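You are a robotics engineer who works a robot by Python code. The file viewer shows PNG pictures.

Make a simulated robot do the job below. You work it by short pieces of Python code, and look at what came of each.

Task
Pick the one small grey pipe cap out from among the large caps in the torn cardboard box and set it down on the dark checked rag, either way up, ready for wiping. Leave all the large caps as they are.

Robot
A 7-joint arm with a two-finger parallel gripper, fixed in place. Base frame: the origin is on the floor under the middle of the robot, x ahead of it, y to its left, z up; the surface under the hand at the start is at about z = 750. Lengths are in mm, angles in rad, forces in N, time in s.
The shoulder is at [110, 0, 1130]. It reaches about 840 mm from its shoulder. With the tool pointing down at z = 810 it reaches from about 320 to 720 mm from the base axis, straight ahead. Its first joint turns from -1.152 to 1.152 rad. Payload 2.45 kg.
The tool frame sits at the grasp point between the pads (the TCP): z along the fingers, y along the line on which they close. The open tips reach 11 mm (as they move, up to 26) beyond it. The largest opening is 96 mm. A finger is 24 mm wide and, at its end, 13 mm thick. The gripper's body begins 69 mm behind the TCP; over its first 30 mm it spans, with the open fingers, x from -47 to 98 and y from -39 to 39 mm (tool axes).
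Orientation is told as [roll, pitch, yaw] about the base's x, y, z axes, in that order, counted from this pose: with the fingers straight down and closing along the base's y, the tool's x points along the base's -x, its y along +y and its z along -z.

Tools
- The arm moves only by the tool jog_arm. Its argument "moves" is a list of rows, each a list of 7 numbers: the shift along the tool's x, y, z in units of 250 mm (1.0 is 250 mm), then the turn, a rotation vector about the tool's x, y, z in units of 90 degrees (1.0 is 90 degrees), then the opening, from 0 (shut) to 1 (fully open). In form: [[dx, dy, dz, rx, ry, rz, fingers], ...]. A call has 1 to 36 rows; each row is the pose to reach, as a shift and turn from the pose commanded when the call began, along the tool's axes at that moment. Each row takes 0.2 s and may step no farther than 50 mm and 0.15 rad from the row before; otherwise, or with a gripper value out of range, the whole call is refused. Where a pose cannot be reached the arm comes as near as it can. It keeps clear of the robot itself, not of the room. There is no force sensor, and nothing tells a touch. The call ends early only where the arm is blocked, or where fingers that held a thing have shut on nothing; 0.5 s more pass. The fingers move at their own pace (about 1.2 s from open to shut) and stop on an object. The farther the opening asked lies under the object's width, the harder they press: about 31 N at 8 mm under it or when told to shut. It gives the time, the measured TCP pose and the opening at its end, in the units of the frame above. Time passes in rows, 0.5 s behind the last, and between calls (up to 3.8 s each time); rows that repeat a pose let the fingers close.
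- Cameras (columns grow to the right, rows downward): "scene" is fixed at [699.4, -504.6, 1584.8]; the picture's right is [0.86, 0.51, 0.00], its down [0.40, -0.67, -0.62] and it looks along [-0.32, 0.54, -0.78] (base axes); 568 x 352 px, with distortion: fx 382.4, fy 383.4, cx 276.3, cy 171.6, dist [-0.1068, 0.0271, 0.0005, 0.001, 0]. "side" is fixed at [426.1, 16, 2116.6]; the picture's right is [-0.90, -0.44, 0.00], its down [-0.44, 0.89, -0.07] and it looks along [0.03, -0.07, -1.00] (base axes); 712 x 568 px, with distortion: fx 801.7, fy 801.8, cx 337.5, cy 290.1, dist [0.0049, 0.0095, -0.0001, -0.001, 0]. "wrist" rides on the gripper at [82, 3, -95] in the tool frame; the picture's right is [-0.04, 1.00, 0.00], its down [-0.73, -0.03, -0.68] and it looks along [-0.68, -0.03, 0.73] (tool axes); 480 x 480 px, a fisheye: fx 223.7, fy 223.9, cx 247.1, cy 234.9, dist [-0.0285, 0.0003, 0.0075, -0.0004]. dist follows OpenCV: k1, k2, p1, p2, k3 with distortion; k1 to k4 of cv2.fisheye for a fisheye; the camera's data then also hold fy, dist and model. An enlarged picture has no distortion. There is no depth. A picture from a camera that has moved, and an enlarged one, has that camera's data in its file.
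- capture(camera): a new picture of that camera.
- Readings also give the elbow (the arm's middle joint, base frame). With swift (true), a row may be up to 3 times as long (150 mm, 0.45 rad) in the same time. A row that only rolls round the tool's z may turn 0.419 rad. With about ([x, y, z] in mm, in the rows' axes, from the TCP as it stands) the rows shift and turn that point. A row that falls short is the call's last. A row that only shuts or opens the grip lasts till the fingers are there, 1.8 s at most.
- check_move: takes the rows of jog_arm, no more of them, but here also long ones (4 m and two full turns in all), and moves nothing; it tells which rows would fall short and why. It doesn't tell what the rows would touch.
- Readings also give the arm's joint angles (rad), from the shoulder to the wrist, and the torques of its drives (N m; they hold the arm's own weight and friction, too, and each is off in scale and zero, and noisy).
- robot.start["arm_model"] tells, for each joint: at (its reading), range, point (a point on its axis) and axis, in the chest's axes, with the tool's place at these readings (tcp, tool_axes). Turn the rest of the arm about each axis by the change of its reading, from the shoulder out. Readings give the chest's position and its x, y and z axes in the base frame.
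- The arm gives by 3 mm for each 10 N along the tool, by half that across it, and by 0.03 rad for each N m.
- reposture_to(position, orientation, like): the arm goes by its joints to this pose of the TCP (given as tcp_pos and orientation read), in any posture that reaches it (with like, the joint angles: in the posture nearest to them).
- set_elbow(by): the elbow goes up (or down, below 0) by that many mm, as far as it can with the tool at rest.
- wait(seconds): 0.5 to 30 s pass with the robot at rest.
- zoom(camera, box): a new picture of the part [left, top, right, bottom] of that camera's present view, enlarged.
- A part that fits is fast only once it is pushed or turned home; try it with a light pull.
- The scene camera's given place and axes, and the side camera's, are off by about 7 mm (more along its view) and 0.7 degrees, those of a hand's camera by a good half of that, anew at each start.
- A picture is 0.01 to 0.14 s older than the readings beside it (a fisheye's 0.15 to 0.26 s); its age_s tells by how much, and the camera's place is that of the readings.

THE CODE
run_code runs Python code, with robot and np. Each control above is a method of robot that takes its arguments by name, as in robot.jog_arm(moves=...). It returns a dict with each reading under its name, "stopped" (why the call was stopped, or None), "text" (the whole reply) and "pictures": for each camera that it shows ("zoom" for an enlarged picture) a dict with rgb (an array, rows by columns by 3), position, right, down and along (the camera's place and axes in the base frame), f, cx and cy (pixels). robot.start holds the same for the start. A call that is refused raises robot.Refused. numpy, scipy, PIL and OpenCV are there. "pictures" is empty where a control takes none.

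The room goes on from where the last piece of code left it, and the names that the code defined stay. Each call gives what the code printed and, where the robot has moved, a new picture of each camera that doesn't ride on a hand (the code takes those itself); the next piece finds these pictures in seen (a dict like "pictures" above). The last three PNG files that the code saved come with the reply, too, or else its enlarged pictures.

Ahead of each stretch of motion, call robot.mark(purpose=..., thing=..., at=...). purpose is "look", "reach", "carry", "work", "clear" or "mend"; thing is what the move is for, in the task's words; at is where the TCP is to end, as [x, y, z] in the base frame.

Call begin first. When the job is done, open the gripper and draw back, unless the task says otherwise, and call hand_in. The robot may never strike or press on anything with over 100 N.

Request:
begin()

```text
The code runs in /workdir/runs/start0.
t: 0.0
tcp_pos: [425.5, 19.0, 1209.4]
orientation: [0.0, -0.002, 0.0]
gripper_width: 95.9
joint angles: [-0.024, -0.031, 0.03, 1.784, 0.0, 1.388, 0.054]
joint torques: [0.02, -5.68, 0.12, -4.28, 0.04, 0.02, -0.02]
elbow: [126.0, 2.1, 1453.2]
chest position: [110.0, -0.5, 1130.1]
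chest axes: [[1.0, 0.0004, 0.0], [-0.0004, 1.0, 0.0], [0.0, 0.0, 1.0]]
at 0 s; pictures: scene, side
```

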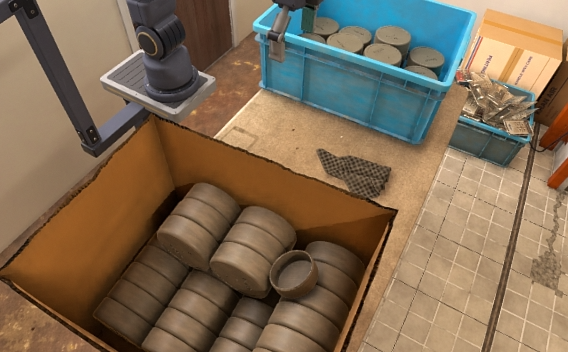

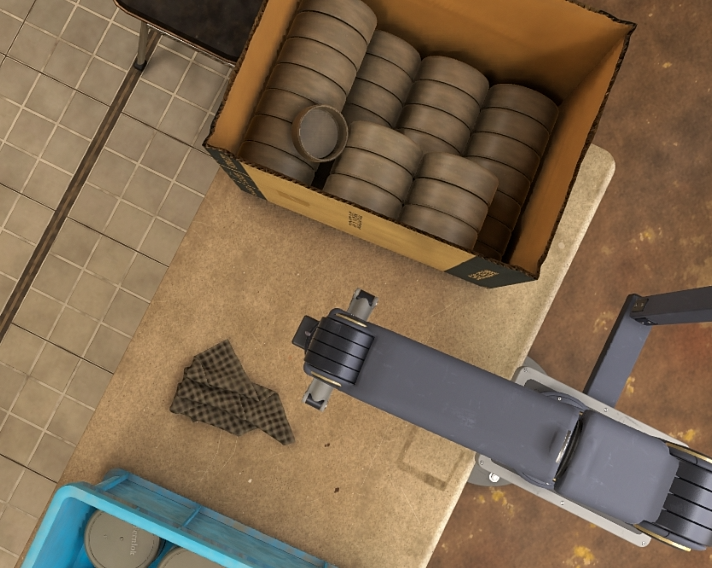

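```python
from PIL import Image
print(robot.start.keys())
print(robot.start['arm_model'])
for k,v in robot.start['pictures'].items(): print(k,{a:b for a,b in v.items() if a!='rgb'})
z1=robot.zoom(camera='scene',box=[254,235,334,315])['pictures']['zoom']
z2=robot.zoom(camera='side',box=[275,88,365,178])['pictures']['zoom']
w0=robot.capture(camera='wrist')['pictures']['wrist']
for n,z in (('z1',z1),('z2',z2),('w0',w0)):
    print(n,z['rgb'].shape,{a:b for a,b in z.items() if a!='rgb'})
    Image.fromarray(z['rgb']).save(n+'.png')
```

```text
dict_keys(['stopped', 'text', 't', 'tcp_pos', 'orientation', 'gripper_width', 'joint angles', 'joint torques', 'elbow', 'chest position', 'chest axes', 'pictures', 'arm_model'])
{'at': [-0.02391, -0.03072, 0.02985, 1.78442, 0.00087, 1.38789, 0.05323], 'range': [[-1.11701, 1.11701], [-1.46608, 2.05949], [-2.56563, 2.56563], [0.03491, 2.56563], [-2.86234, 2.86234], [-2.00713, 2.00713], [-3.00197, 3.00197]], 'point': [[0.0, 0.0, -116.0], [0.0, 0.0, 0.0], [-3.0, -0.1, 96.7], [17.9, 1.3, 323.1], [116.4, 6.6, 333.1], [315.1, 17.3, 296.2], [315.1, 17.2, 231.2]], 'axis': [[0.0, 0.0, -1.0], [-0.024, 0.9997, 0.0], [-0.0306, -0.0007, 0.9995], [-0.0538, 0.9986, -0.0009], [0.9819, 0.0528, -0.1821], [-0.0537, 0.9986, -0.0001], [-0.0001, -0.0001, -1.0]], 'slides': [False, False, False, False, False, False, False], 'tcp': [315.1, 17.2, 79.6], 'tool_axes': [[-1.0, -0.0005, 0.0001], [-0.0005, 1.0, -0.0001], [-0.0001, -0.0001, -1.0]]}
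scene {'position': array([ 699.4, -504.6, 1584.8]), 'right': array([0.8603, 0.5099, 0.    ]), 'down': array([ 0.3983, -0.672 , -0.6244]), 'along': array([-0.3183,  0.5371, -0.7811]), 'f': 382.4, 'cx': 276.3, 'cy': 171.6, 'fy': 383.4, 'dist': array([-0.1068,  0.0271,  0.0005,  0.001 ,  0.    ]), 'model': 'radial', 'age_s': 0.109}
wrist {'position': array([ 343.4,   20.9, 1305.3]), 'right': array([ 3.940e-02,  9.992e-01, -4.000e-04]), 'down': array([ 0.7337, -0.0286,  0.6789]), 'along': array([ 0.6784, -0.027 , -0.7342]), 'f': 223.7, 'cx': 247.1, 'cy': 234.9, 'fy': 223.9, 'dist': array([-0.0285,  0.0003,  0.0075, -0.0004]), 'model': 'fisheye', 'age_s': 0.238}
side {'position': array([ 426.1,   16. , 2116.6]), 'right': array([-0.8956, -0.4448,  0.    ]), 'down': array([-0.4436,  0.8932, -0.0738]), 'along': array([ 0.0328, -0.0661, -0.9973]), 'f': 801.7, 'cx': 337.5, 'cy': 290.1, 'fy': 801.8, 'dist': array([ 0.0049,  0.0095, -0.0001, -0.001 ,  0.    ]), 'model': 'radial', 'age_s': 0.05}
z1 (351, 568, 3) {'position': array([ 699.4, -504.6, 1584.8]), 'right': array([0.8603, 0.5099, 0.    ]), 'down': array([ 0.3983, -0.672 , -0.6244]), 'along': array([-0.3183,  0.5371, -0.7811]), 'f': 1636.7, 'cx': 207.2, 'cy': -271.3, 'age_s': 0.109}
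z2 (571, 712, 3) {'position': array([ 426.1,   16. , 2116.6]), 'right': array([-0.8956, -0.4448,  0.    ]), 'down': array([-0.4436,  0.8932, -0.0738]), 'along': array([ 0.0328, -0.0661, -0.9973]), 'f': 5084.3, 'cx': 466.7, 'cy': 1281.2, 'age_s': 0.05}
w0 (480, 480, 3) {'position': array([ 343.4,   20.9, 1305.3]), 'right': array([ 3.940e-02,  9.992e-01, -4.000e-04]), 'down': array([ 0.7337, -0.0286,  0.6789]), 'along': array([ 0.6784, -0.027 , -0.7342]), 'f': 223.7, 'cx': 247.1, 'cy': 234.9, 'fy': 223.9, 'dist': array([-0.0285,  0.0003,  0.0075, -0.0004]), 'model': 'fisheye', 'age_s': 0.238}
at 0 s; pictures: z1.png, z2.png, w0.png
```

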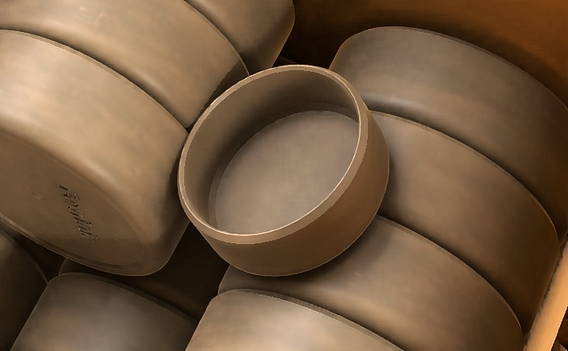

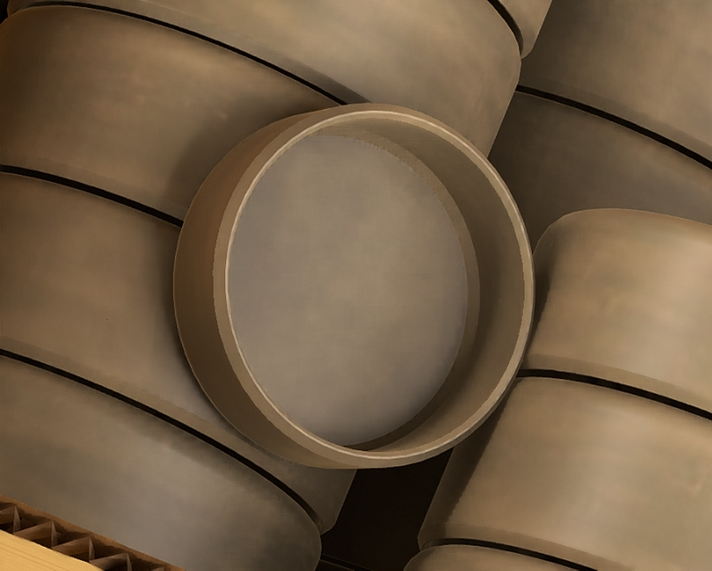

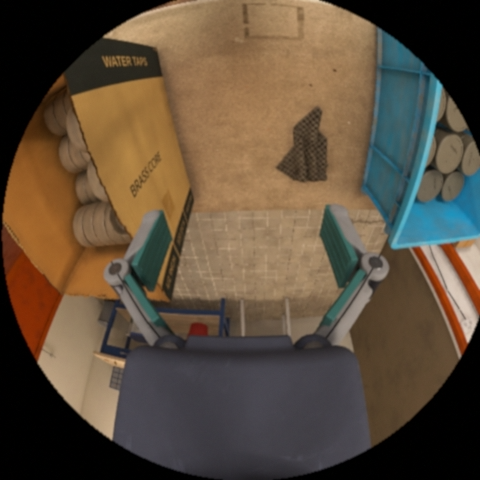

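```python
import cv2
def up(z,n,s=2):
    im=cv2.resize(z['rgb'],None,fx=s,fy=s,interpolation=cv2.INTER_CUBIC)
    Image.fromarray(im).save(n)
up(z1,'a.png');up(z2,'b.png',1.5)
sc=robot.start['pictures']['scene']; sd=robot.start['pictures']['side']
z3=robot.zoom(camera='scene',box=[0,0,568,352])['pictures']['zoom']
up(sc,'c.png',2.5)
```

```text
at 0 s; pictures: a.png, b.png, c.png
```

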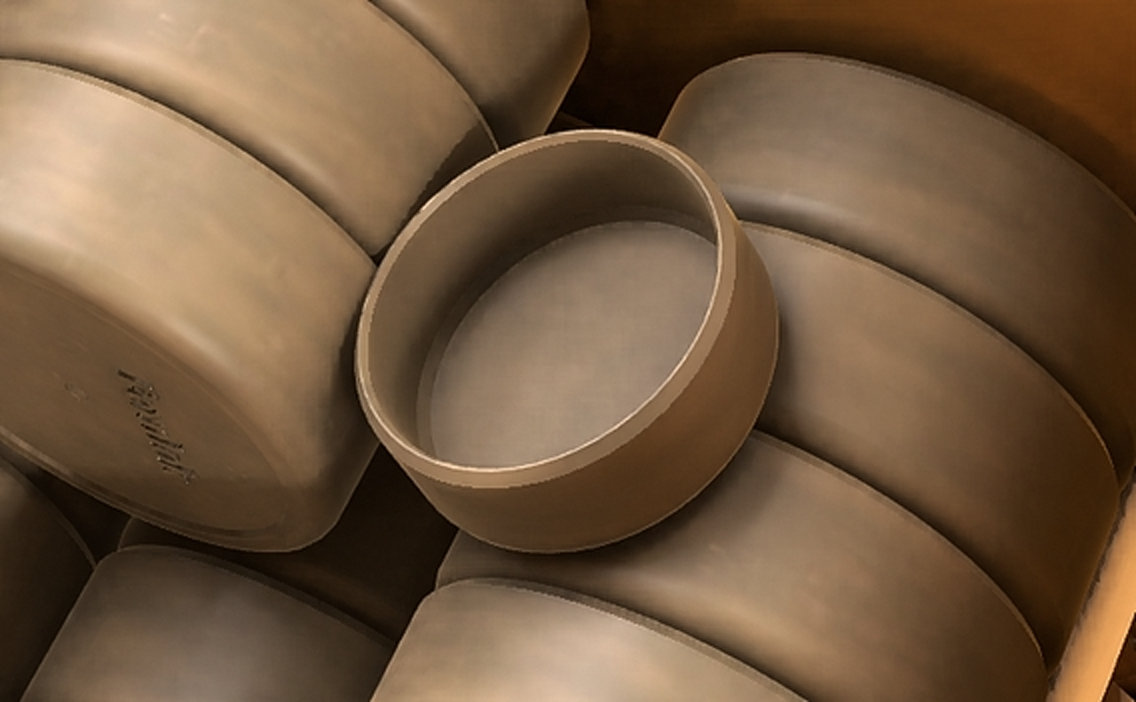

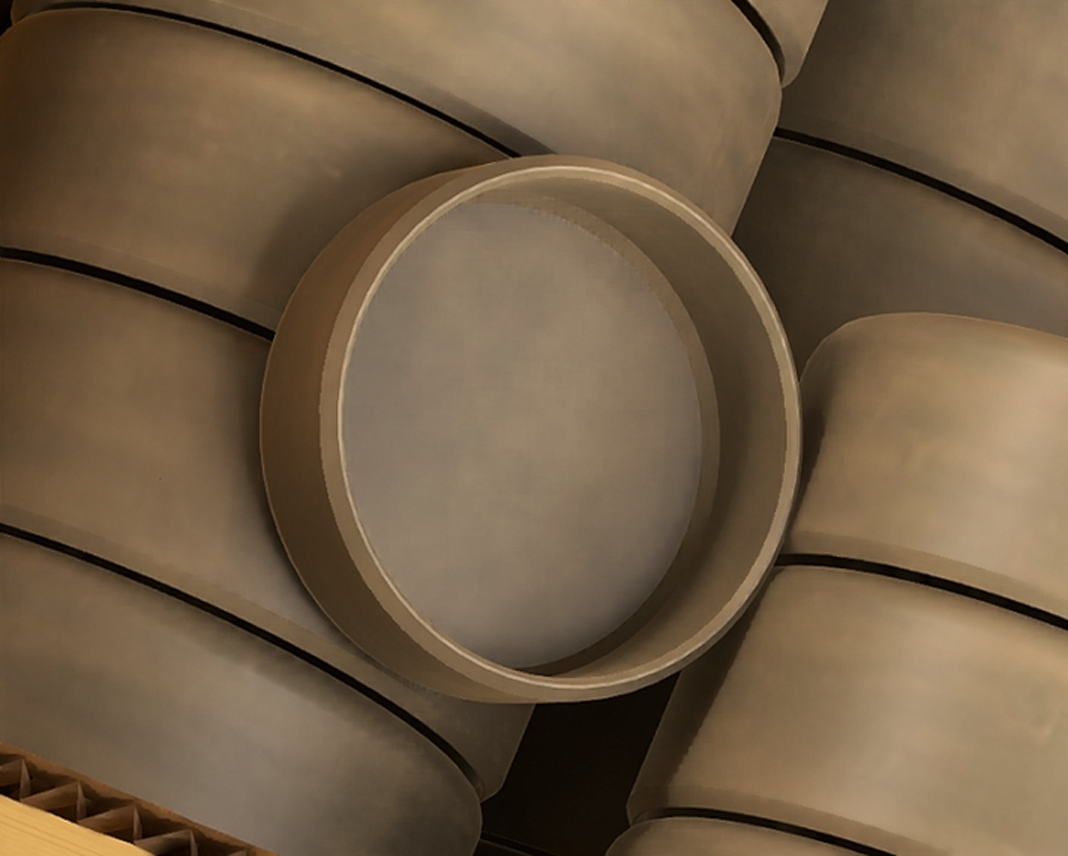

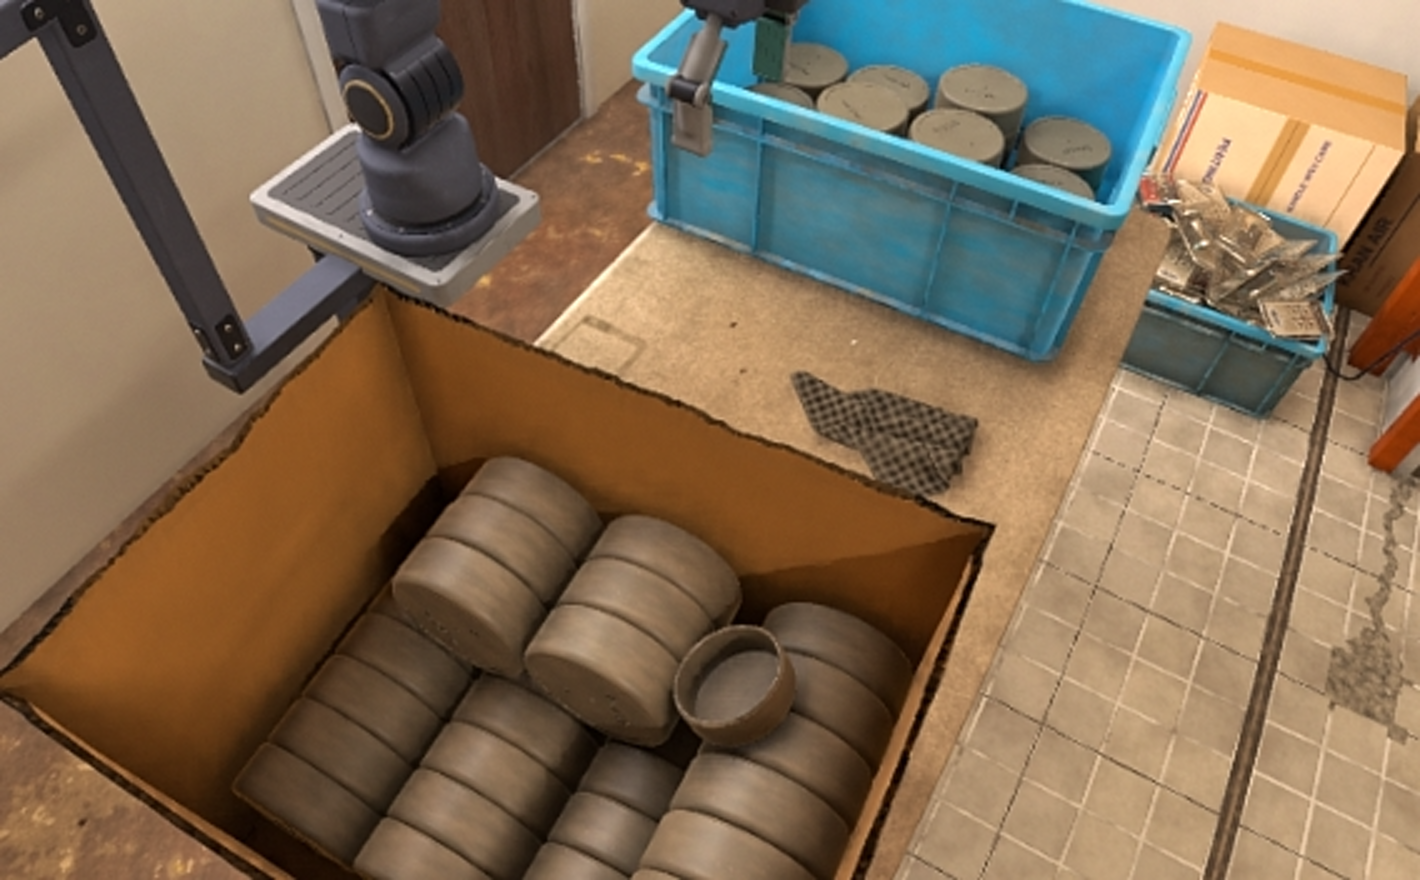

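```python
from scipy.optimize import least_squares
from scipy.spatial.transform import Rotation as Rot
np.set_printoptions(precision=3,suppress=True)
def ray(c,u,v):
    p=np.array([[[u,v]]],float)
    K=np.array([[c['f'],0,c['cx']],[0,c.get('fy',c['f']),c['cy']],[0,0,1]])
    if c.get('model')=='fisheye': x,y=cv2.fisheye.undistortPoints(p,K,np.array(c['dist']))[0,0]
    elif 'dist' in c: x,y=cv2.undistortPoints(p,K,np.array(c['dist']))[0,0]
    else: x,y=(u-c['cx'])/c['f'],(v-c['cy'])/c['f']
    d=x*c['right']+y*c['down']+c['along']; return d/np.linalg.norm(d)
def proj(c,P):
    P=np.atleast_2d(P)-c['position']
    Q=np.stack([P@c['right'],P@c['down'],P@c['along']],1)
    K=np.array([[c['f'],0,c['cx']],[0,c.get('fy',c['f']),c['cy']],[0,0,1]])
    if c.get('model')=='fisheye': return cv2.fisheye.projectPoints(Q[None].astype(float),np.zeros(3),np.zeros(3),K,np.array(c['dist']))[0][0]
    return cv2.projectPoints(Q,np.zeros(3),np.zeros(3),K,np.array(c.get('dist',np.zeros(5)),float))[0][:,0]
def tri(*obs):
    A=np.zeros((3,3));b=np.zeros(3);rs=[]
    for c,u,v in obs:
        d=ray(c,u,v);M=np.eye(3)-np.outer(d,d);A+=M;b+=M@c['position'];rs.append((M,c['position']))
    P=np.linalg.solve(A,b);return P,[round(float(np.linalg.norm(M@(P-o))),1) for M,o in rs]
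def onz(c,u,v,z):
    d=ray(c,u,v);return c['position']+d*(z-c['position'][2])/d[2]
# the bright rim top
pa=np.array([(600,133),(540,143),(480,170),(430,208),(390,260),(366,320),(365,375),(385,425),(430,460),(490,471),(560,458),(620,425),(680,367),(715,298),(722,240),(705,185),(660,144)])/2-0.25
pb=np.array([(560,170),(500,180),(440,213),(385,270),(352,340),(340,420),(352,510),(390,592),(450,652),(520,682),(580,687),(650,672),(720,622),(770,545),(794,450),(783,355),(745,275),(690,212),(625,178)])/1.5-0.17
def nrm(a,b):
    n=np.array([a,b,1.]);return n/np.linalg.norm(n)
def cres(C,n,r,c,pts):
    out=[]
    for u,v in pts:
        d=ray(c,u,v);t=((C-c['position'])@n)/(d@n);out.append(np.linalg.norm(c['position']+t*d-C)-r)
    return out
def f(x):
    n=nrm(x[3],x[4]);off=x[6:9]
    return np.r_[cres(x[:3]+off,n,x[5],z1,pa),cres(x[:3]-off,n,x[5],z2,pb),off*0.03]
c0,_=tri((z1,272,151),(z2,378,286));print(c0,_)
s=least_squares(f,np.r_[c0,-0.4,-0.1,40,0,0,0]);print(s.x,nrm(*s.x[3:5]),np.std(s.fun))
print('box corners')
print(tri((sc,397,210),(sd,205,145)),tri((sc,152,114),(sd,537,277)),tri((sc,-1,275),(sd,635,25)))
print('rag')
print(tri((sc,318,149),(sd,293,444),(w0,319,107)),tri((sc,391,167),(sd,170,410),(w0,326,180)))
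print('fingers',proj(sd,[[425.5,19-48,1198],[425.5,19+48,1198]]),proj(sc,[[425.5,19-48,1198],[425.5,19+48,1198]]))
za=robot.zoom(camera='side',box=[155,325,315,455])['pictures']['zoom']
zb=robot.zoom(camera='scene',box=[305,135,405,205])['pictures']['zoom']
zc=robot.zoom(camera='wrist',box=[255,95,350,190])['pictures']['zoom']
```

```text
[ 582.552 -255.415  974.188] [0.9, 0.9]
[ 582.32  -257.057  992.827   -0.583   -0.028   38.167    1.8     -6.111
    1.471] [-0.504 -0.024  0.864] 0.18265199978167534
box corners
(array([ 696.414, -142.919, 1100.854]), [1.0, 1.0]) (array([ 240.787, -177.874, 1109.736]), [0.6, 0.6]) (array([ 267.557, -529.468, 1107.753]), [0.0, 0.0])
rag
(array([426.792, 188.725, 769.835]), [1.2, 4.2, 3.3]) (array([632.582, 228.977, 774.559]), [1.1, 2.3, 1.5])
fingers [[355.427 314.408]
 [318.032 389.913]] [[280.371  61.323]
 [306.569  35.028]]
at 0 s; pictures: 006_zoom.png, 007_zoom.png, 008_zoom.png
```

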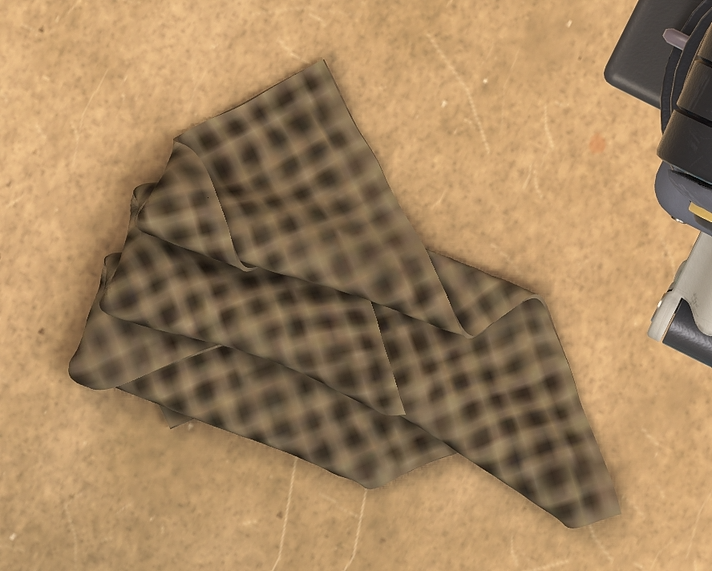

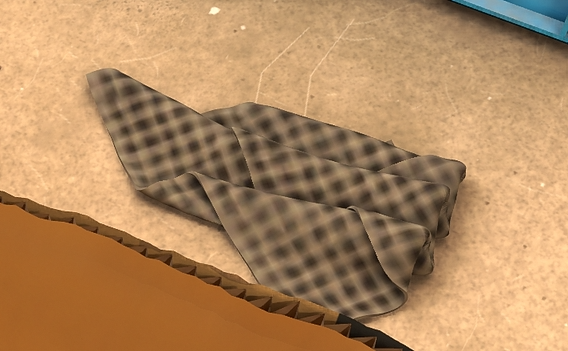

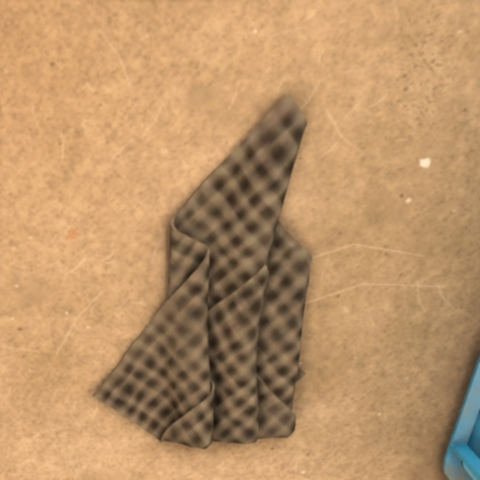

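```python
g1=robot.zoom(camera='side',box=[270,280,420,420])['pictures']['zoom']
g2=robot.zoom(camera='scene',box=[245,0,345,70])['pictures']['zoom']
g3=robot.zoom(camera='wrist',box=[100,120,400,420])['pictures']['zoom']
up(g1,'a.png',1.5);up(g2,'b.png',2);up(g3,'c.png',2)
```

```text
at 0 s; pictures: a.png, b.png, c.png
```

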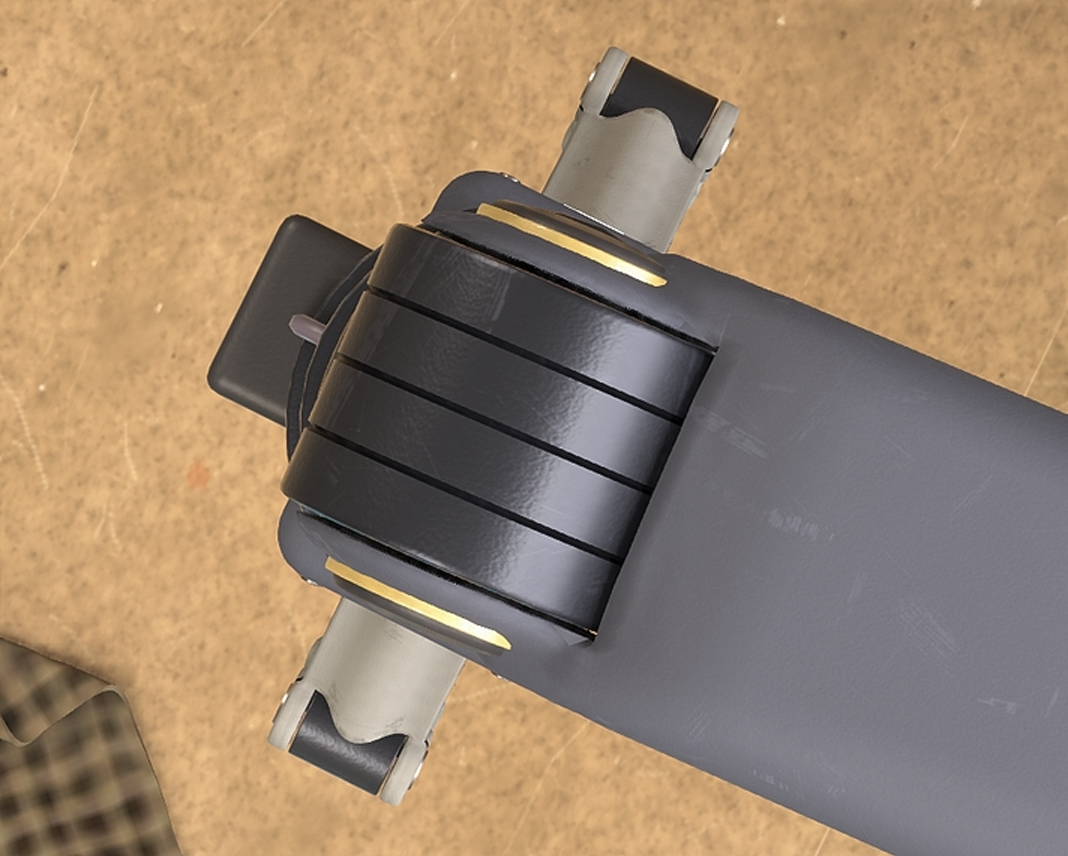

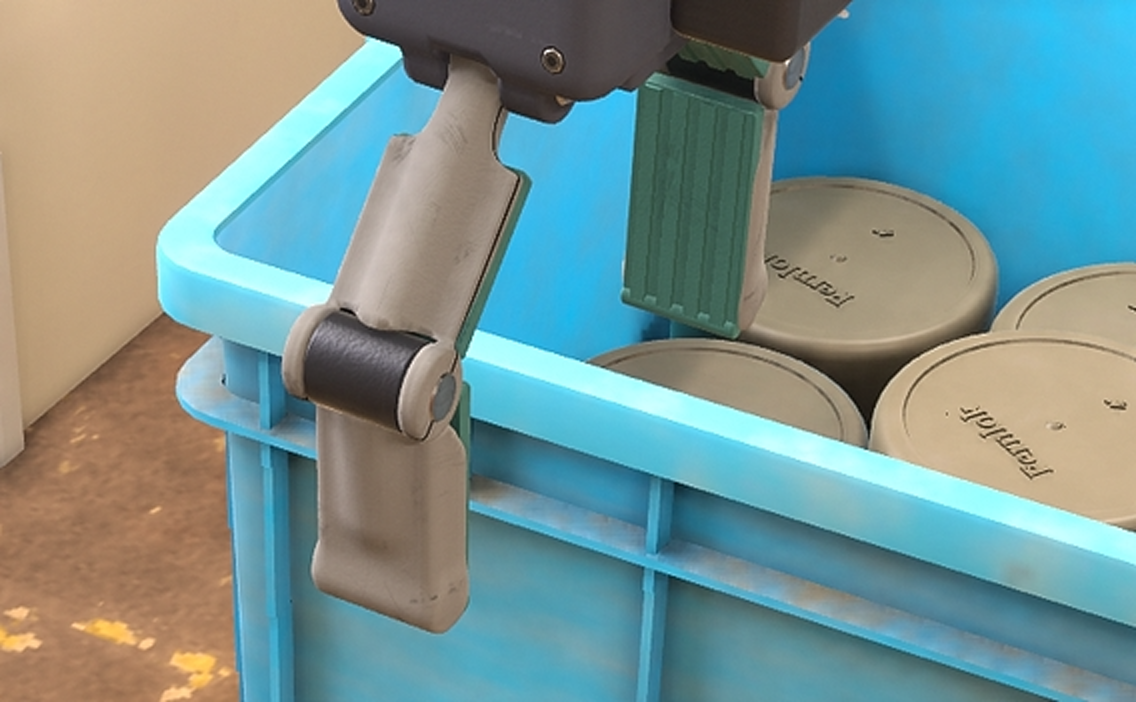

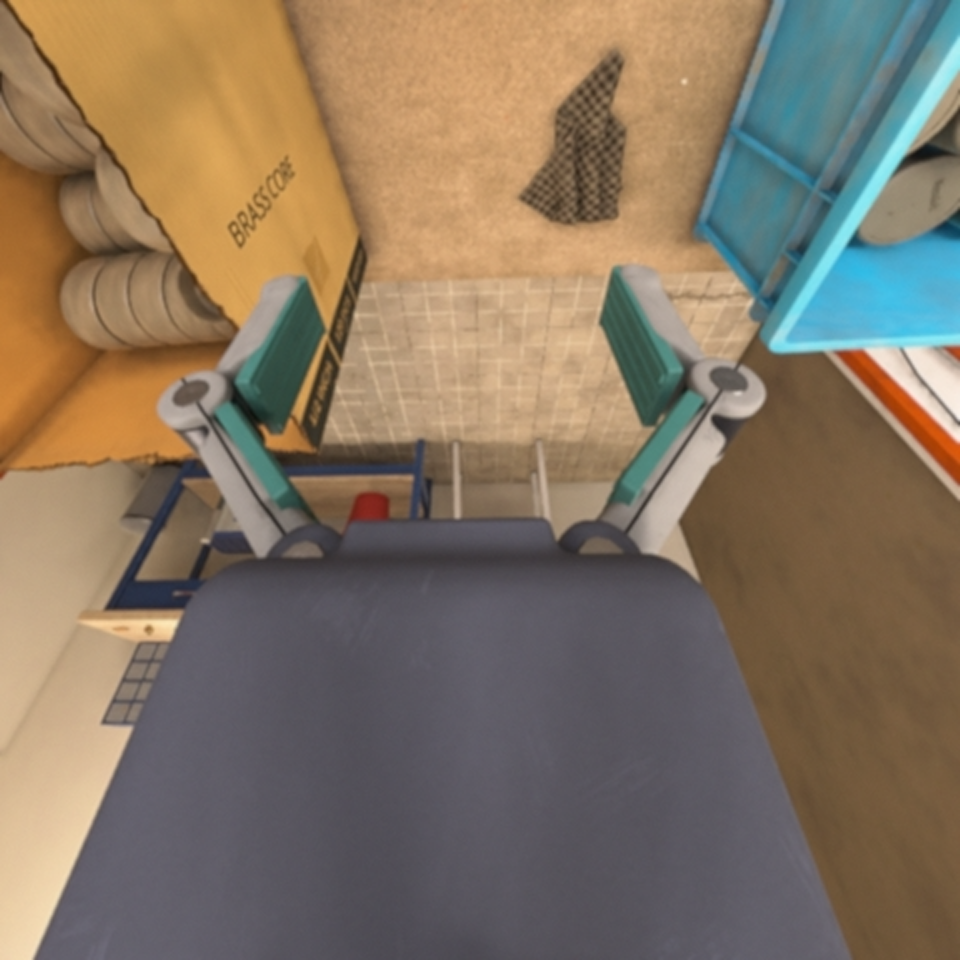

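```python
t1=robot.zoom(camera='side',box=[220,370,480,560])['pictures']['zoom']
t2=robot.zoom(camera='scene',box=[205,85,395,205])['pictures']['zoom']
t3=robot.zoom(camera='wrist',box=[225,0,385,160])['pictures']['zoom']
up(t1,'a.png',2);up(t2,'b.png',2);up(t3,'c.png',2)
```

```text
at 0 s; pictures: a.png, b.png, c.png
```

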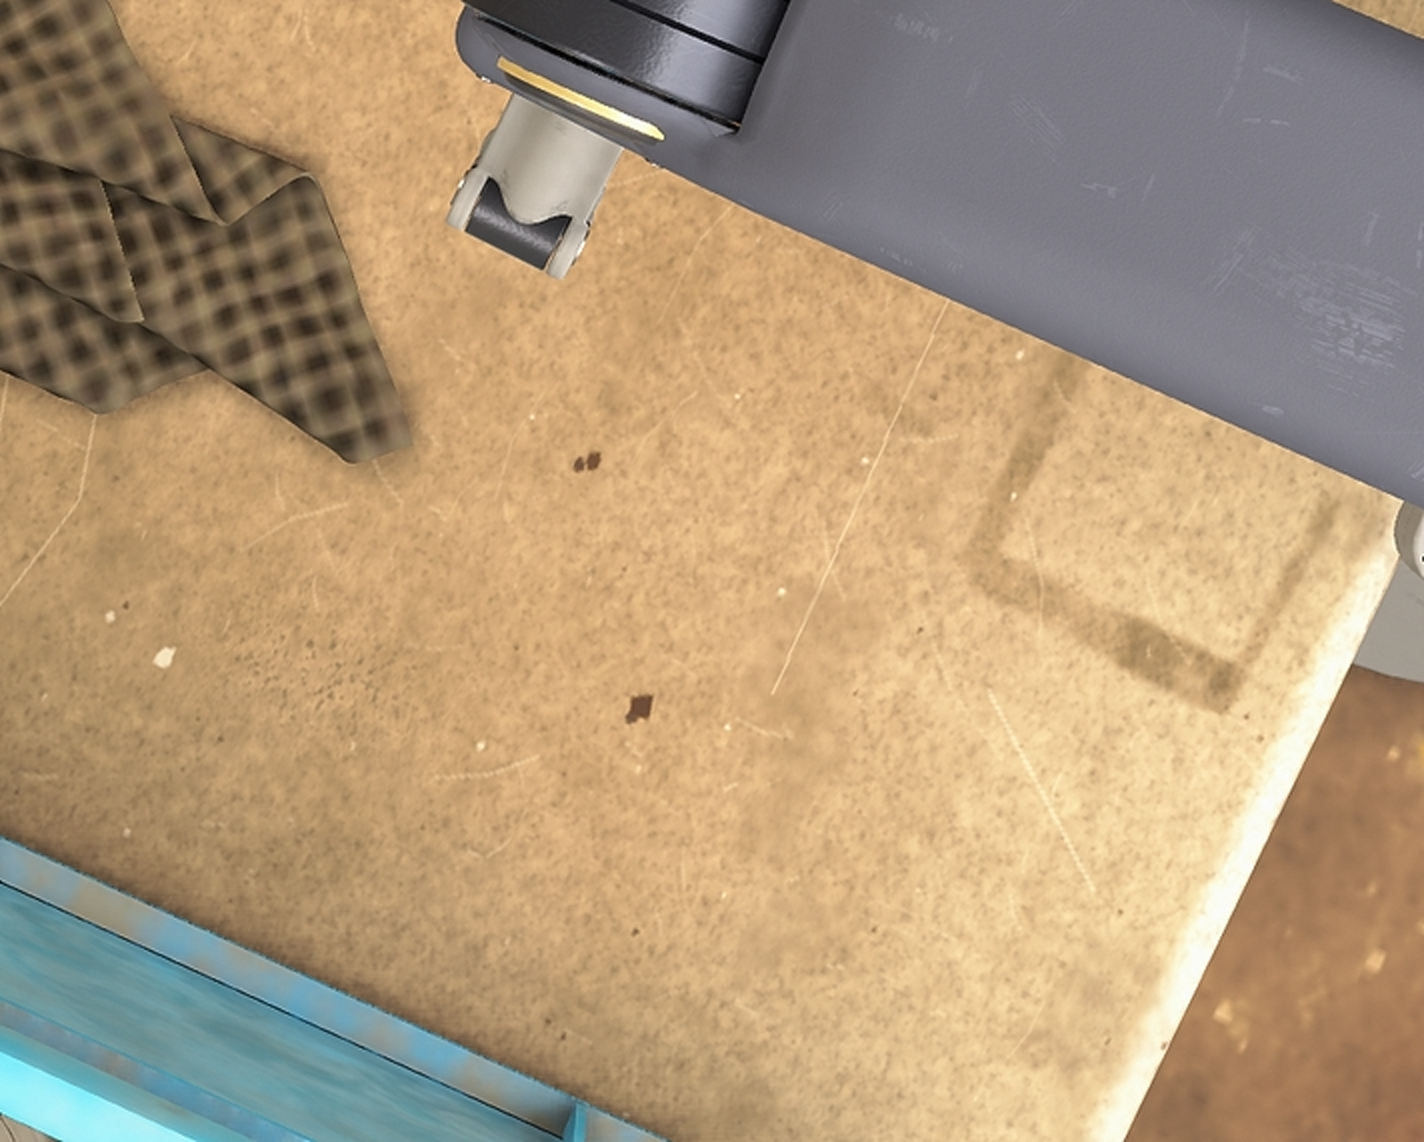

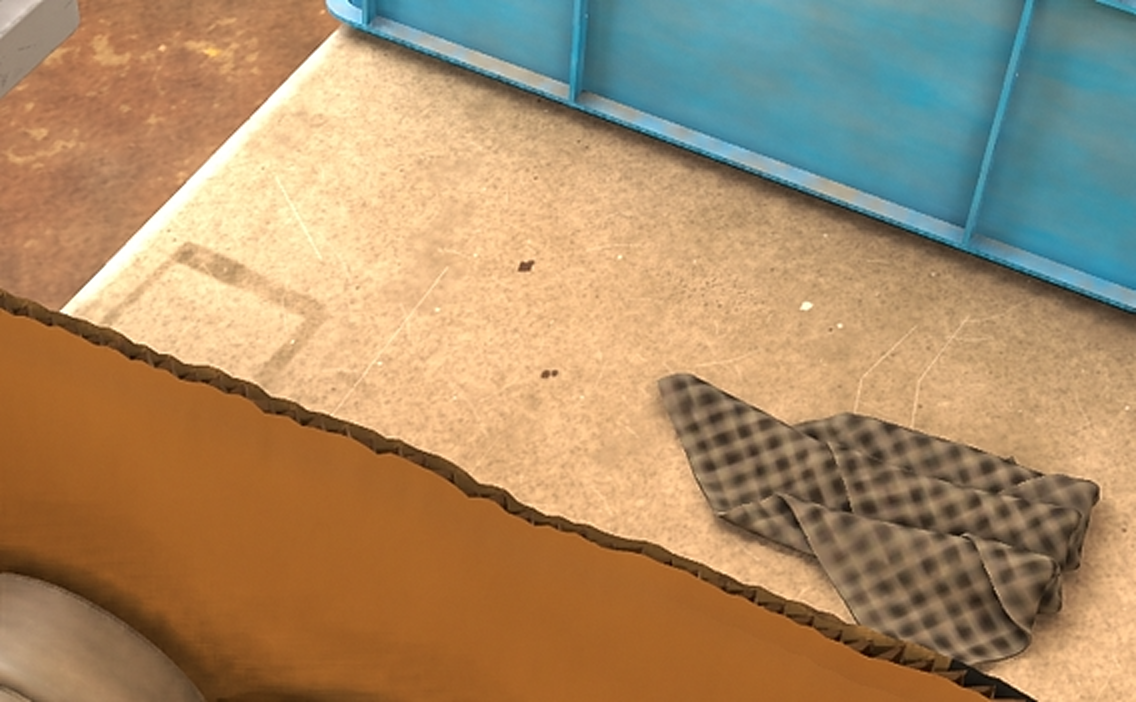

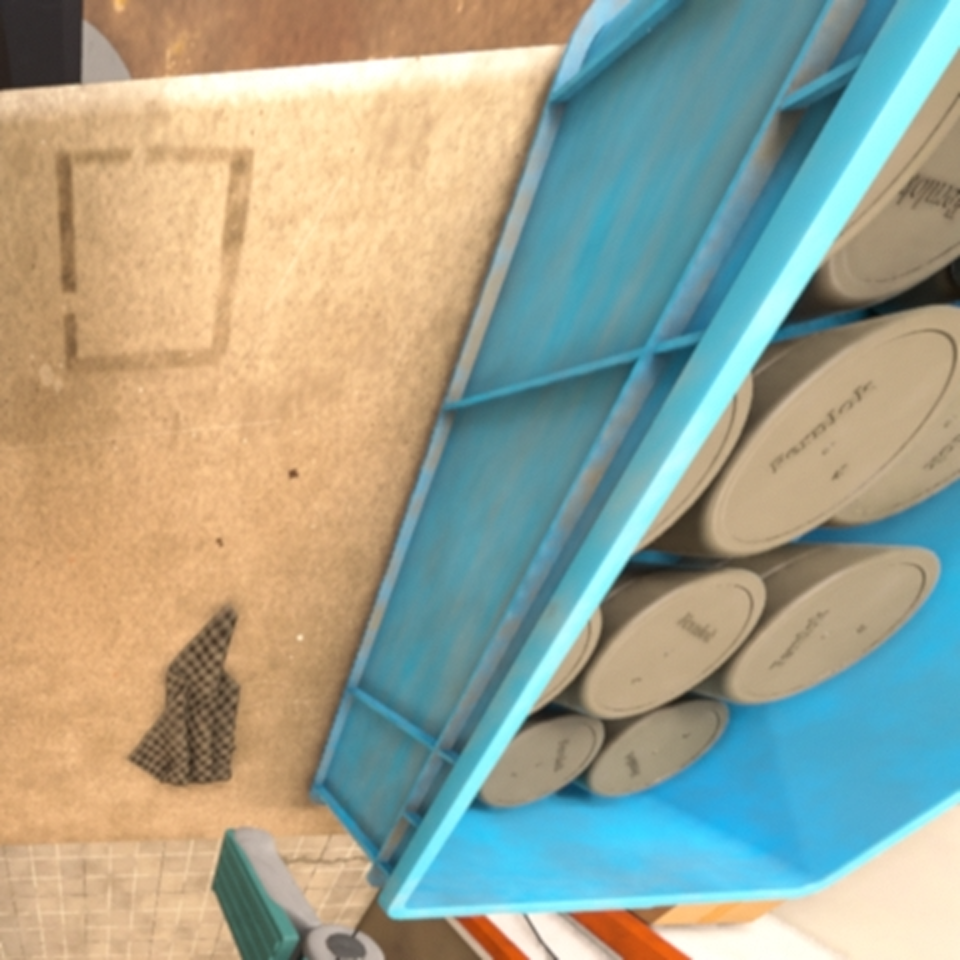

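```python
def U(u,v,s): return ((u+.5)/s-.5,(v+.5)/s-.5)
R0=np.diag([-1.,1,-1])
def Rtool(o): return Rot.from_euler('xyz',o).as_matrix()@R0
T0=np.array(robot.start['tcp_pos']);Rt0=Rtool(robot.start['orientation'])
for c in (z1,zb,g2,t2,sc): c['cam']=0
for c in (z2,za,g1,t1,sd): c['cam']=1
for c in (w0,zc,g3,t3): c['cam']=2;c['Rt']=Rt0
def adj(c,X):
    k=c['cam'];p=X[6*k:6*k+3];w=X[6*k+3:6*k+6]
    if k==2: p=c['Rt']@p;w=c['Rt']@w
    R=Rot.from_rotvec(w).as_matrix();d=dict(c);d['position']=c['position']+p
    for a in('right','down','along'): d[a]=R@c[a]
    return d
tab=[[(t1,*U(639,708,2)),(t2,*U(526,266,2)),(t3,*U(293,473,2))],
[(t1,*U(587,462,2)),(t2,*U(549,374,2)),(t3,*U(219,542,2))],
[(t1,*U(164,657,2)),(t2,*U(806,306,2)),(t3,*U(299,637,2)),(zc,425,162)],
[(t1,*U(110,617,2)),(t2,*U(840,325,2)),(zc,408.5,200.5)],
[(t1,*U(1226,714,2)),(t2,*U(187,242,2)),(t3,*U(254,150,2))],
[(t1,*U(773,693,2)),(t2,*U(447,268,2))],
[(g1,*U(197,474,1.5)),(zc,72,233)]]
free=[[(sc,397,210),(sd,205,145)],[(sc,152,114),(sd,537,277)]]
# tool-frame signs (x,y)
knk=[(-1,-1,g2,*U(444,397,2)),(-1,-1,g1,*U(592,76,1.5)),(-1,1,g2,*U(795,68,2)),(-1,1,g1,*U(283,699,1.5)),(1,-1,g1,*U(727,146,1.5)),(1,1,g1,*U(421,776,1.5)),(1,-1,g3,*U(191,392,2)),(1,1,g3,*U(728,378,2))]
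pad=[(1,1,g2,*U(622,301,2)),(-1,1,g2,*U(736,338,2)),(1,1,g3,*U(613,268,2)),(-1,1,g3,*U(600,322,2)),(1,-1,g3,*U(307,279,2)),(-1,-1,g3,*U(326,331,2))]
def ang(c,P,u,v,sig): return (proj(c,P)[0]-[u,v])/c['f']/sig
def F(x):
    X=x[:18];r=[X/np.array([7,7,7,.012,.012,.012]*2+[4,4,4,.007,.007,.007])]
    zt=x[18];i=19
    for o in tab:
        P=np.r_[x[i:i+2],zt];i+=2
        for c,u,v in o:r.append(ang(adj(c,X),P,u,v,max(1/c['f'],5e-4)))
    for o in free:
        P=x[i:i+3];i+=3
        for c,u,v in o:r.append(ang(adj(c,X),P,u,v,2/c['f']))
    a,b,h,pw,ph=x[i:i+5];i+=5
    for sx,sy,c,u,v in knk:r.append(ang(adj(c,X),T0+Rt0@[sx*a,sy*b,h],u,v,max(1.5/c['f'],1e-3)))
    for sx,sy,c,u,v in pad:r.append(ang(adj(c,X),T0+Rt0@[sx*pw,sy*48,ph],u,v,max(2/c['f'],1.5e-3)))
    r.append([(pw-11.5)/1,(ph-11)/1])
    C=x[i:i+3];n=nrm(*x[i+3:i+5]);rr=x[i+5]
    r.append(np.array(cres(C,n,rr,adj(z1,X),pa))/.5);r.append(np.array(cres(C,n,rr,adj(z2,X),pb))/.5)
    return np.concatenate(r)
x0=np.r_[np.zeros(18),750,np.concatenate([tri(*o)[0][:2] for o in tab]),np.concatenate([tri(*o)[0] for o in free]),15,58,-30,11.5,11,582,-256,975,-.58,0,39]
s=least_squares(F,x0,x_scale='jac');xs=s.x;X=xs[:18]
cov=np.linalg.inv(s.jac.T@s.jac);sg=np.sqrt(np.diag(cov))
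print(X.reshape(3,6),'\ntable',xs[18],sg[18],'\n',xs[-17:],'\n',sg[-17:],np.std(s.fun),np.abs(s.fun).max())
C=xs[-6:-3];n=nrm(*xs[-3:-1]);print(C,n)
A=lambda c:adj(c,X)
for nm,o in dict(tip=[(za,573,528),(zb,108,68),(zc,307,118)],f1=[(za,470,337),(zb,193,172),(zc,208,248)],f2=[(za,403,415),(zb,234,127),(zc,267,266)],f3=[(za,373,301),(zb,254,189)],f4=[(za,245,267),(zb,352,207),(zc,211,385)],f5=[(za,540,298),(zb,139,190),(zc,174,220)],f6=[(za,222,346),(zb,381,167),(zc,259,375)],f7=[(za,103,308),(zb,446,186),(zc,256,438)],f8=[(za,138,222),(zb,428,230),(zc,209,445)],f9=[(za,70,375),(zb,465,165),(zc,294,434)],c=[(za,324,59),(zc,94,395)],d=[(za,372,489),(zb,250,102),(zc,311,257)]).items():
    print(nm,tri(*[(A(c),u,v) for c,u,v in o]))
```

```text
[[ 0.969  5.97  -8.132  0.001 -0.008  0.009]
 [ 2.634  1.226  0.742  0.004  0.001 -0.002]
 [ 3.302  3.297  2.623  0.     0.004  0.001]] 
table 745.7279306819277 4.1379682486714175 
 [ 698.553 -138.983 1096.826  240.305 -174.296 1096.309   13.478   61.531
  -35.75    11.74    10.685  584.737 -250.716  969.036   -0.588   -0.038
   39.039] 
 [2.779 2.667 5.294 3.082 2.636 5.571 0.378 0.49  1.18  0.497 0.967 1.776
 1.951 2.986 0.011 0.009 0.27 ] 0.3837062653782426 1.1764834642366762
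[ 584.737 -250.716  969.036] [-0.506 -0.033  0.862]
tip (array([434.474, 205.159, 754.456]), [2.2, 2.8, 0.7])
f1 (array([505.642, 159.5  , 751.819]), [1.2, 2.2, 1.0])
f2 (array([514.482, 196.218, 760.012]), [0.8, 0.4, 0.5])
f3 (array([543.219, 162.26 , 758.822]), [0.5, 0.5])
f4 (array([593.351, 172.057, 764.878]), [0.6, 1.7, 1.2])
f5 (array([487.2  , 134.216, 751.497]), [0.5, 0.2, 0.7])
f6 (array([591.125, 205.931, 761.271]), [4.6, 7.2, 2.9])
f7 (array([633.224, 209.248, 769.824]), [0.4, 0.3, 0.5])
f8 (array([635.996, 174.279, 772.021]), [0.3, 0.0, 0.3])
f9 (array([635.656, 239.476, 759.178]), [0.9, 0.6, 1.2])
c (array([603.098,  89.208, 751.613]), [0.7, 0.7])
d (array([512.813, 227.37 , 749.946]), [0.5, 0.6, 0.8])
at 0 s; pictures: none, as the robot has not moved
```

```python
def fitc(obs,x0,fixn=None,fixr=None):
    def f(x):
        nn=x[3:6]/np.linalg.norm(x[3:6]) if fixn is None else fixn
        return np.r_[np.concatenate([cres(x[:3],nn,x[6] if fixr is None else fixr,A(c),p) for c,p in obs]),np.linalg.norm(x[3:6])-1]
    s=least_squares(f,x0);return s.x,np.std(s.fun)
# outer chamfer edge and bottom edge
oa=np.array([(420,475),(480,488),(550,480),(620,447),(680,394),(722,325),(736,260)])/2
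ob=np.array([(345,295),(325,360),(320,430),(332,510),(370,595),(430,660)])/1.5
ba=np.array([(480,540),(550,553),(620,540),(690,499),(745,438),(772,375),(779,320)])/2
bb=np.array([(320,255),(280,325),(261,410),(268,500),(305,590),(370,660)])/1.5
for nm,a,b in(('outer',oa,ob),('bottom',ba,bb)):
    s=least_squares(lambda x:np.r_[cres(C-n*x[0],n,x[1],A(z1),a),cres(C-n*x[0],n,x[1],A(z2),b)],[10,41]);print(nm,s.x,np.std(s.fun))
k1=robot.zoom(camera='scene',box=[140,170,400,352])['pictures']['zoom'];k1['cam']=0
k2=robot.zoom(camera='side',box=[195,20,505,270])['pictures']['zoom'];k2['cam']=1
up(k1,'a.png',2);up(k2,'b.png',2)
# seams of neighbours
print('upper stack seam',fitc([(z1,np.array([(10,59),(100,78),(200,125),(300,196),(372,260)])/2),(z2,np.array([(785,560),(850,563),(920,578),(1000,602),(1060,622)])/1.5)],[490,-230,915,0,1,0,60],fixn=np.array([-.075,.997,0])))
print('under seam1',fitc([(z1,np.array([(745,221),(820,238),(900,274),(1000,345),(1080,420),(1115,480)])/2),(z2,np.array([(5,527),(100,560),(200,604),(300,655),(400,720),(470,780)])/1.5)],[630,-200,890,0,1,0,60],fixn=np.array([-.075,.997,0])))
print('under seam2',fitc([(z1,np.array([(760,432),(830,465),(900,510),(980,580),(1035,650)])/2),(z2,np.array([(5,254),(100,270),(200,305),(270,335)])/1.5)],[630,-250,890,0,1,0,60],fixn=np.array([-.075,.997,0])))
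print('under seam3',fitc([(z1,np.array([(440,586),(490,578),(570,590),(660,620),(740,660),(800,697)])/2),(z2,np.array([(60,12),(130,10),(220,25),(320,55),(420,100),(510,150)])/1.5)],[630,-300,890,0,1,0,60],fixn=np.array([-.075,.997,0])))
```

```text
outer [ 2.318 41.381] 0.25310187573867043
bottom [26.654 40.118] 0.34005258422931367
upper stack seam (array([ 488.146, -220.665,  993.997,    0.04 ,    1.   ,    0.   ,
        124.524]), np.float64(9.310124828268686))
under seam1 (array([ 639.559, -203.499,  898.916,    0.989,   -0.15 ,   -0.   ,
         56.244]), np.float64(1.6491867925073174))
under seam2 (array([ 640.42 , -246.82 ,  896.039,   -0.994,    0.108,   -0.   ,
         59.14 ]), np.float64(0.8963143110851106))
under seam3 (array([ 643.551, -289.502,  899.993,    0.   ,    1.   ,    0.   ,
         56.341]), np.float64(0.7456434131583686))
at 0 s; pictures: a.png, b.png
```

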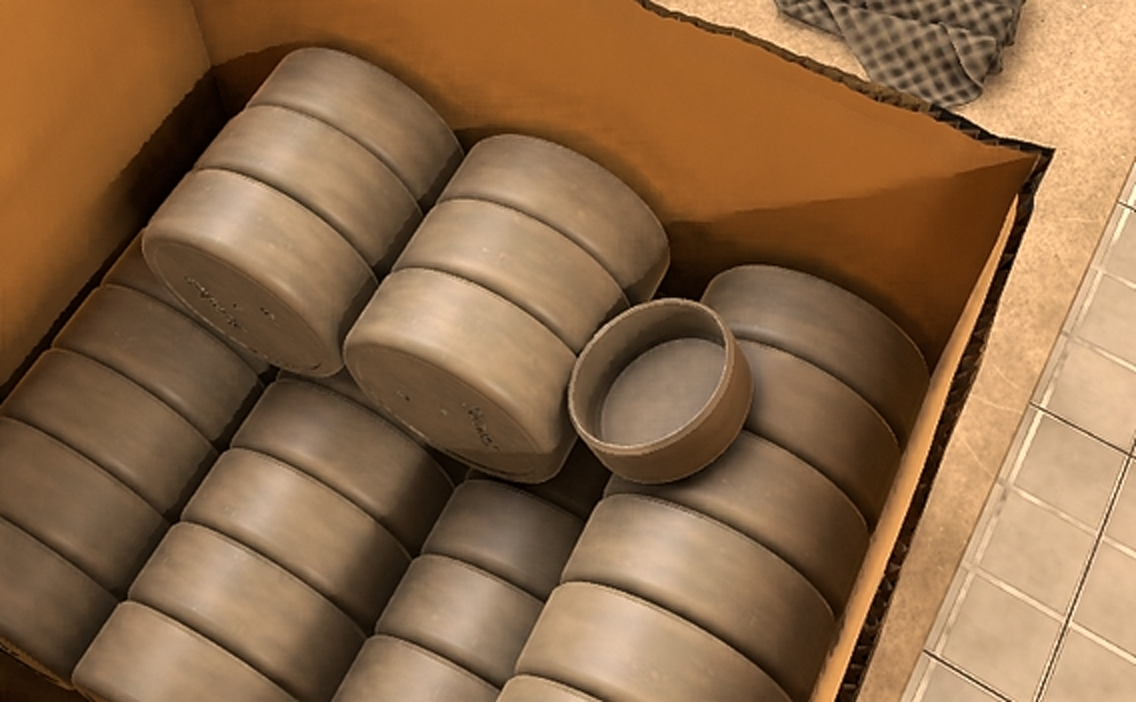

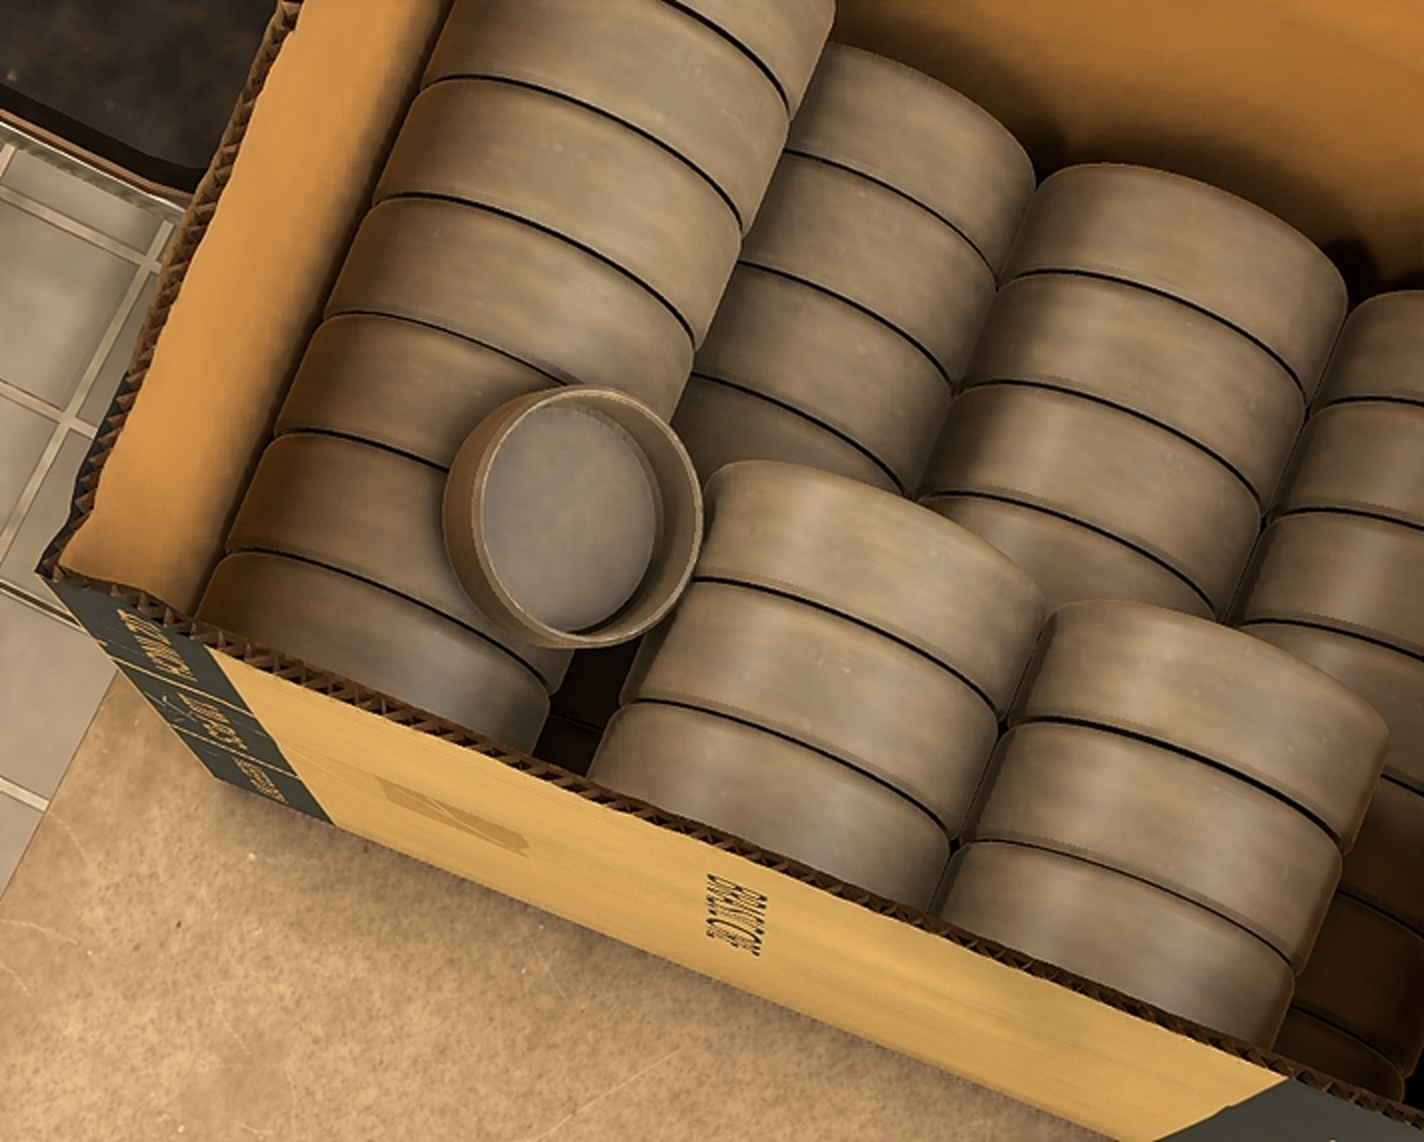

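```python
from scipy.interpolate import BSpline
from scipy.spatial.transform import Slerp
for p in[(300,665),(600,790),(900,915),(1200,1045)]:print('wall',onz(A(k2),*U(*p,2),1096))
cmdP=T0.copy();cmdR=R0.copy()
def rows_of(poses,P=None,R=None):
    P=cmdP if P is None else P;R=cmdR if R is None else R
    return [list(map(float,np.r_[R.T@(p-P)/250,Rot.from_matrix(R.T@r).as_rotvec()/(np.pi/2),g])) for p,r,g in poses]
def path(ctrl,Ra,Rb,g,N,rot=(0,1)):
    ctrl=np.array(ctrl,float);m=len(ctrl);k=min(2,m-1)
    t=np.r_[[0]*k,np.linspace(0,1,m-k+1),[1]*k];pts=BSpline(t,ctrl,k)(np.linspace(0,1,600))
    L=np.r_[0,np.cumsum(np.linalg.norm(np.diff(pts,axis=0),axis=1))]
    u=(np.arange(N)+.5)/N;v=np.minimum(1,np.minimum(u/.22,(1-u)/.3));s=np.cumsum(v)/v.sum()
    sl=Slerp([0,1],Rot.from_matrix([Ra,Rb]));out=[]
    for si in s:
        p=np.array([np.interp(si*L[-1],L,pts[:,j]) for j in range(3)]);w=np.clip((si-rot[0])/(rot[1]-rot[0]),0,1);w=w*w*(3-2*w)
        out.append((p,sl(w).as_matrix(),g))
    return out
def go(poses):
    global cmdP,cmdR
    r=robot.jog_arm(moves=rows_of(poses));cmdP,cmdR=poses[-1][0].copy(),poses[-1][1].copy();print(r['text']);return r
Rg=Rtool([0,-np.radians(19),0.068]);zg=Rg[:,2];print(Rg)
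Pg=C-12*n-5.7*zg;print(Pg)
Ppre=Pg-55*zg
p1=path([T0,[490,-256,1215],Pg-160*zg,Ppre],R0,Rg,1,17,rot=(0.05,.7))
for p,r,g in p1:print(p)
print(robot.check_move(moves=rows_of(p1+[(Pg,Rg,1)]))['text'])
```

```text
wall [ 622.678 -146.53  1096.   ]
wall [ 530.848 -152.038 1096.   ]
wall [ 439.477 -157.518 1096.   ]
wall [ 347.951 -161.7   1096.   ]
[[-0.943 -0.068  0.325]
 [-0.064  0.998  0.022]
 [-0.326 -0.    -0.946]]
[ 588.961 -250.446  964.085]
[ 426.623   14.221 1209.493]
[ 430.013   -0.113 1209.727]
[ 435.74   -23.985 1209.945]
[ 443.946  -57.362 1209.832]
[ 453.013  -92.945 1209.043]
[ 462.485 -128.388 1207.332]
[ 472.527 -163.582 1204.299]
[ 483.452 -198.256 1199.145]
[ 496.002 -231.424 1189.812]
[ 511.934 -254.769 1168.346]
[ 526.894 -254.356 1134.828]
[ 540.519 -253.605 1100.73 ]
[ 551.886 -252.919 1070.39 ]
[ 560.423 -252.374 1046.68 ]
[ 566.39  -251.98  1029.698]
[ 569.925 -251.742 1019.493]
[ 571.097 -251.662 1016.089]
every row is in reach
at 0 s; pictures: scene, side
```

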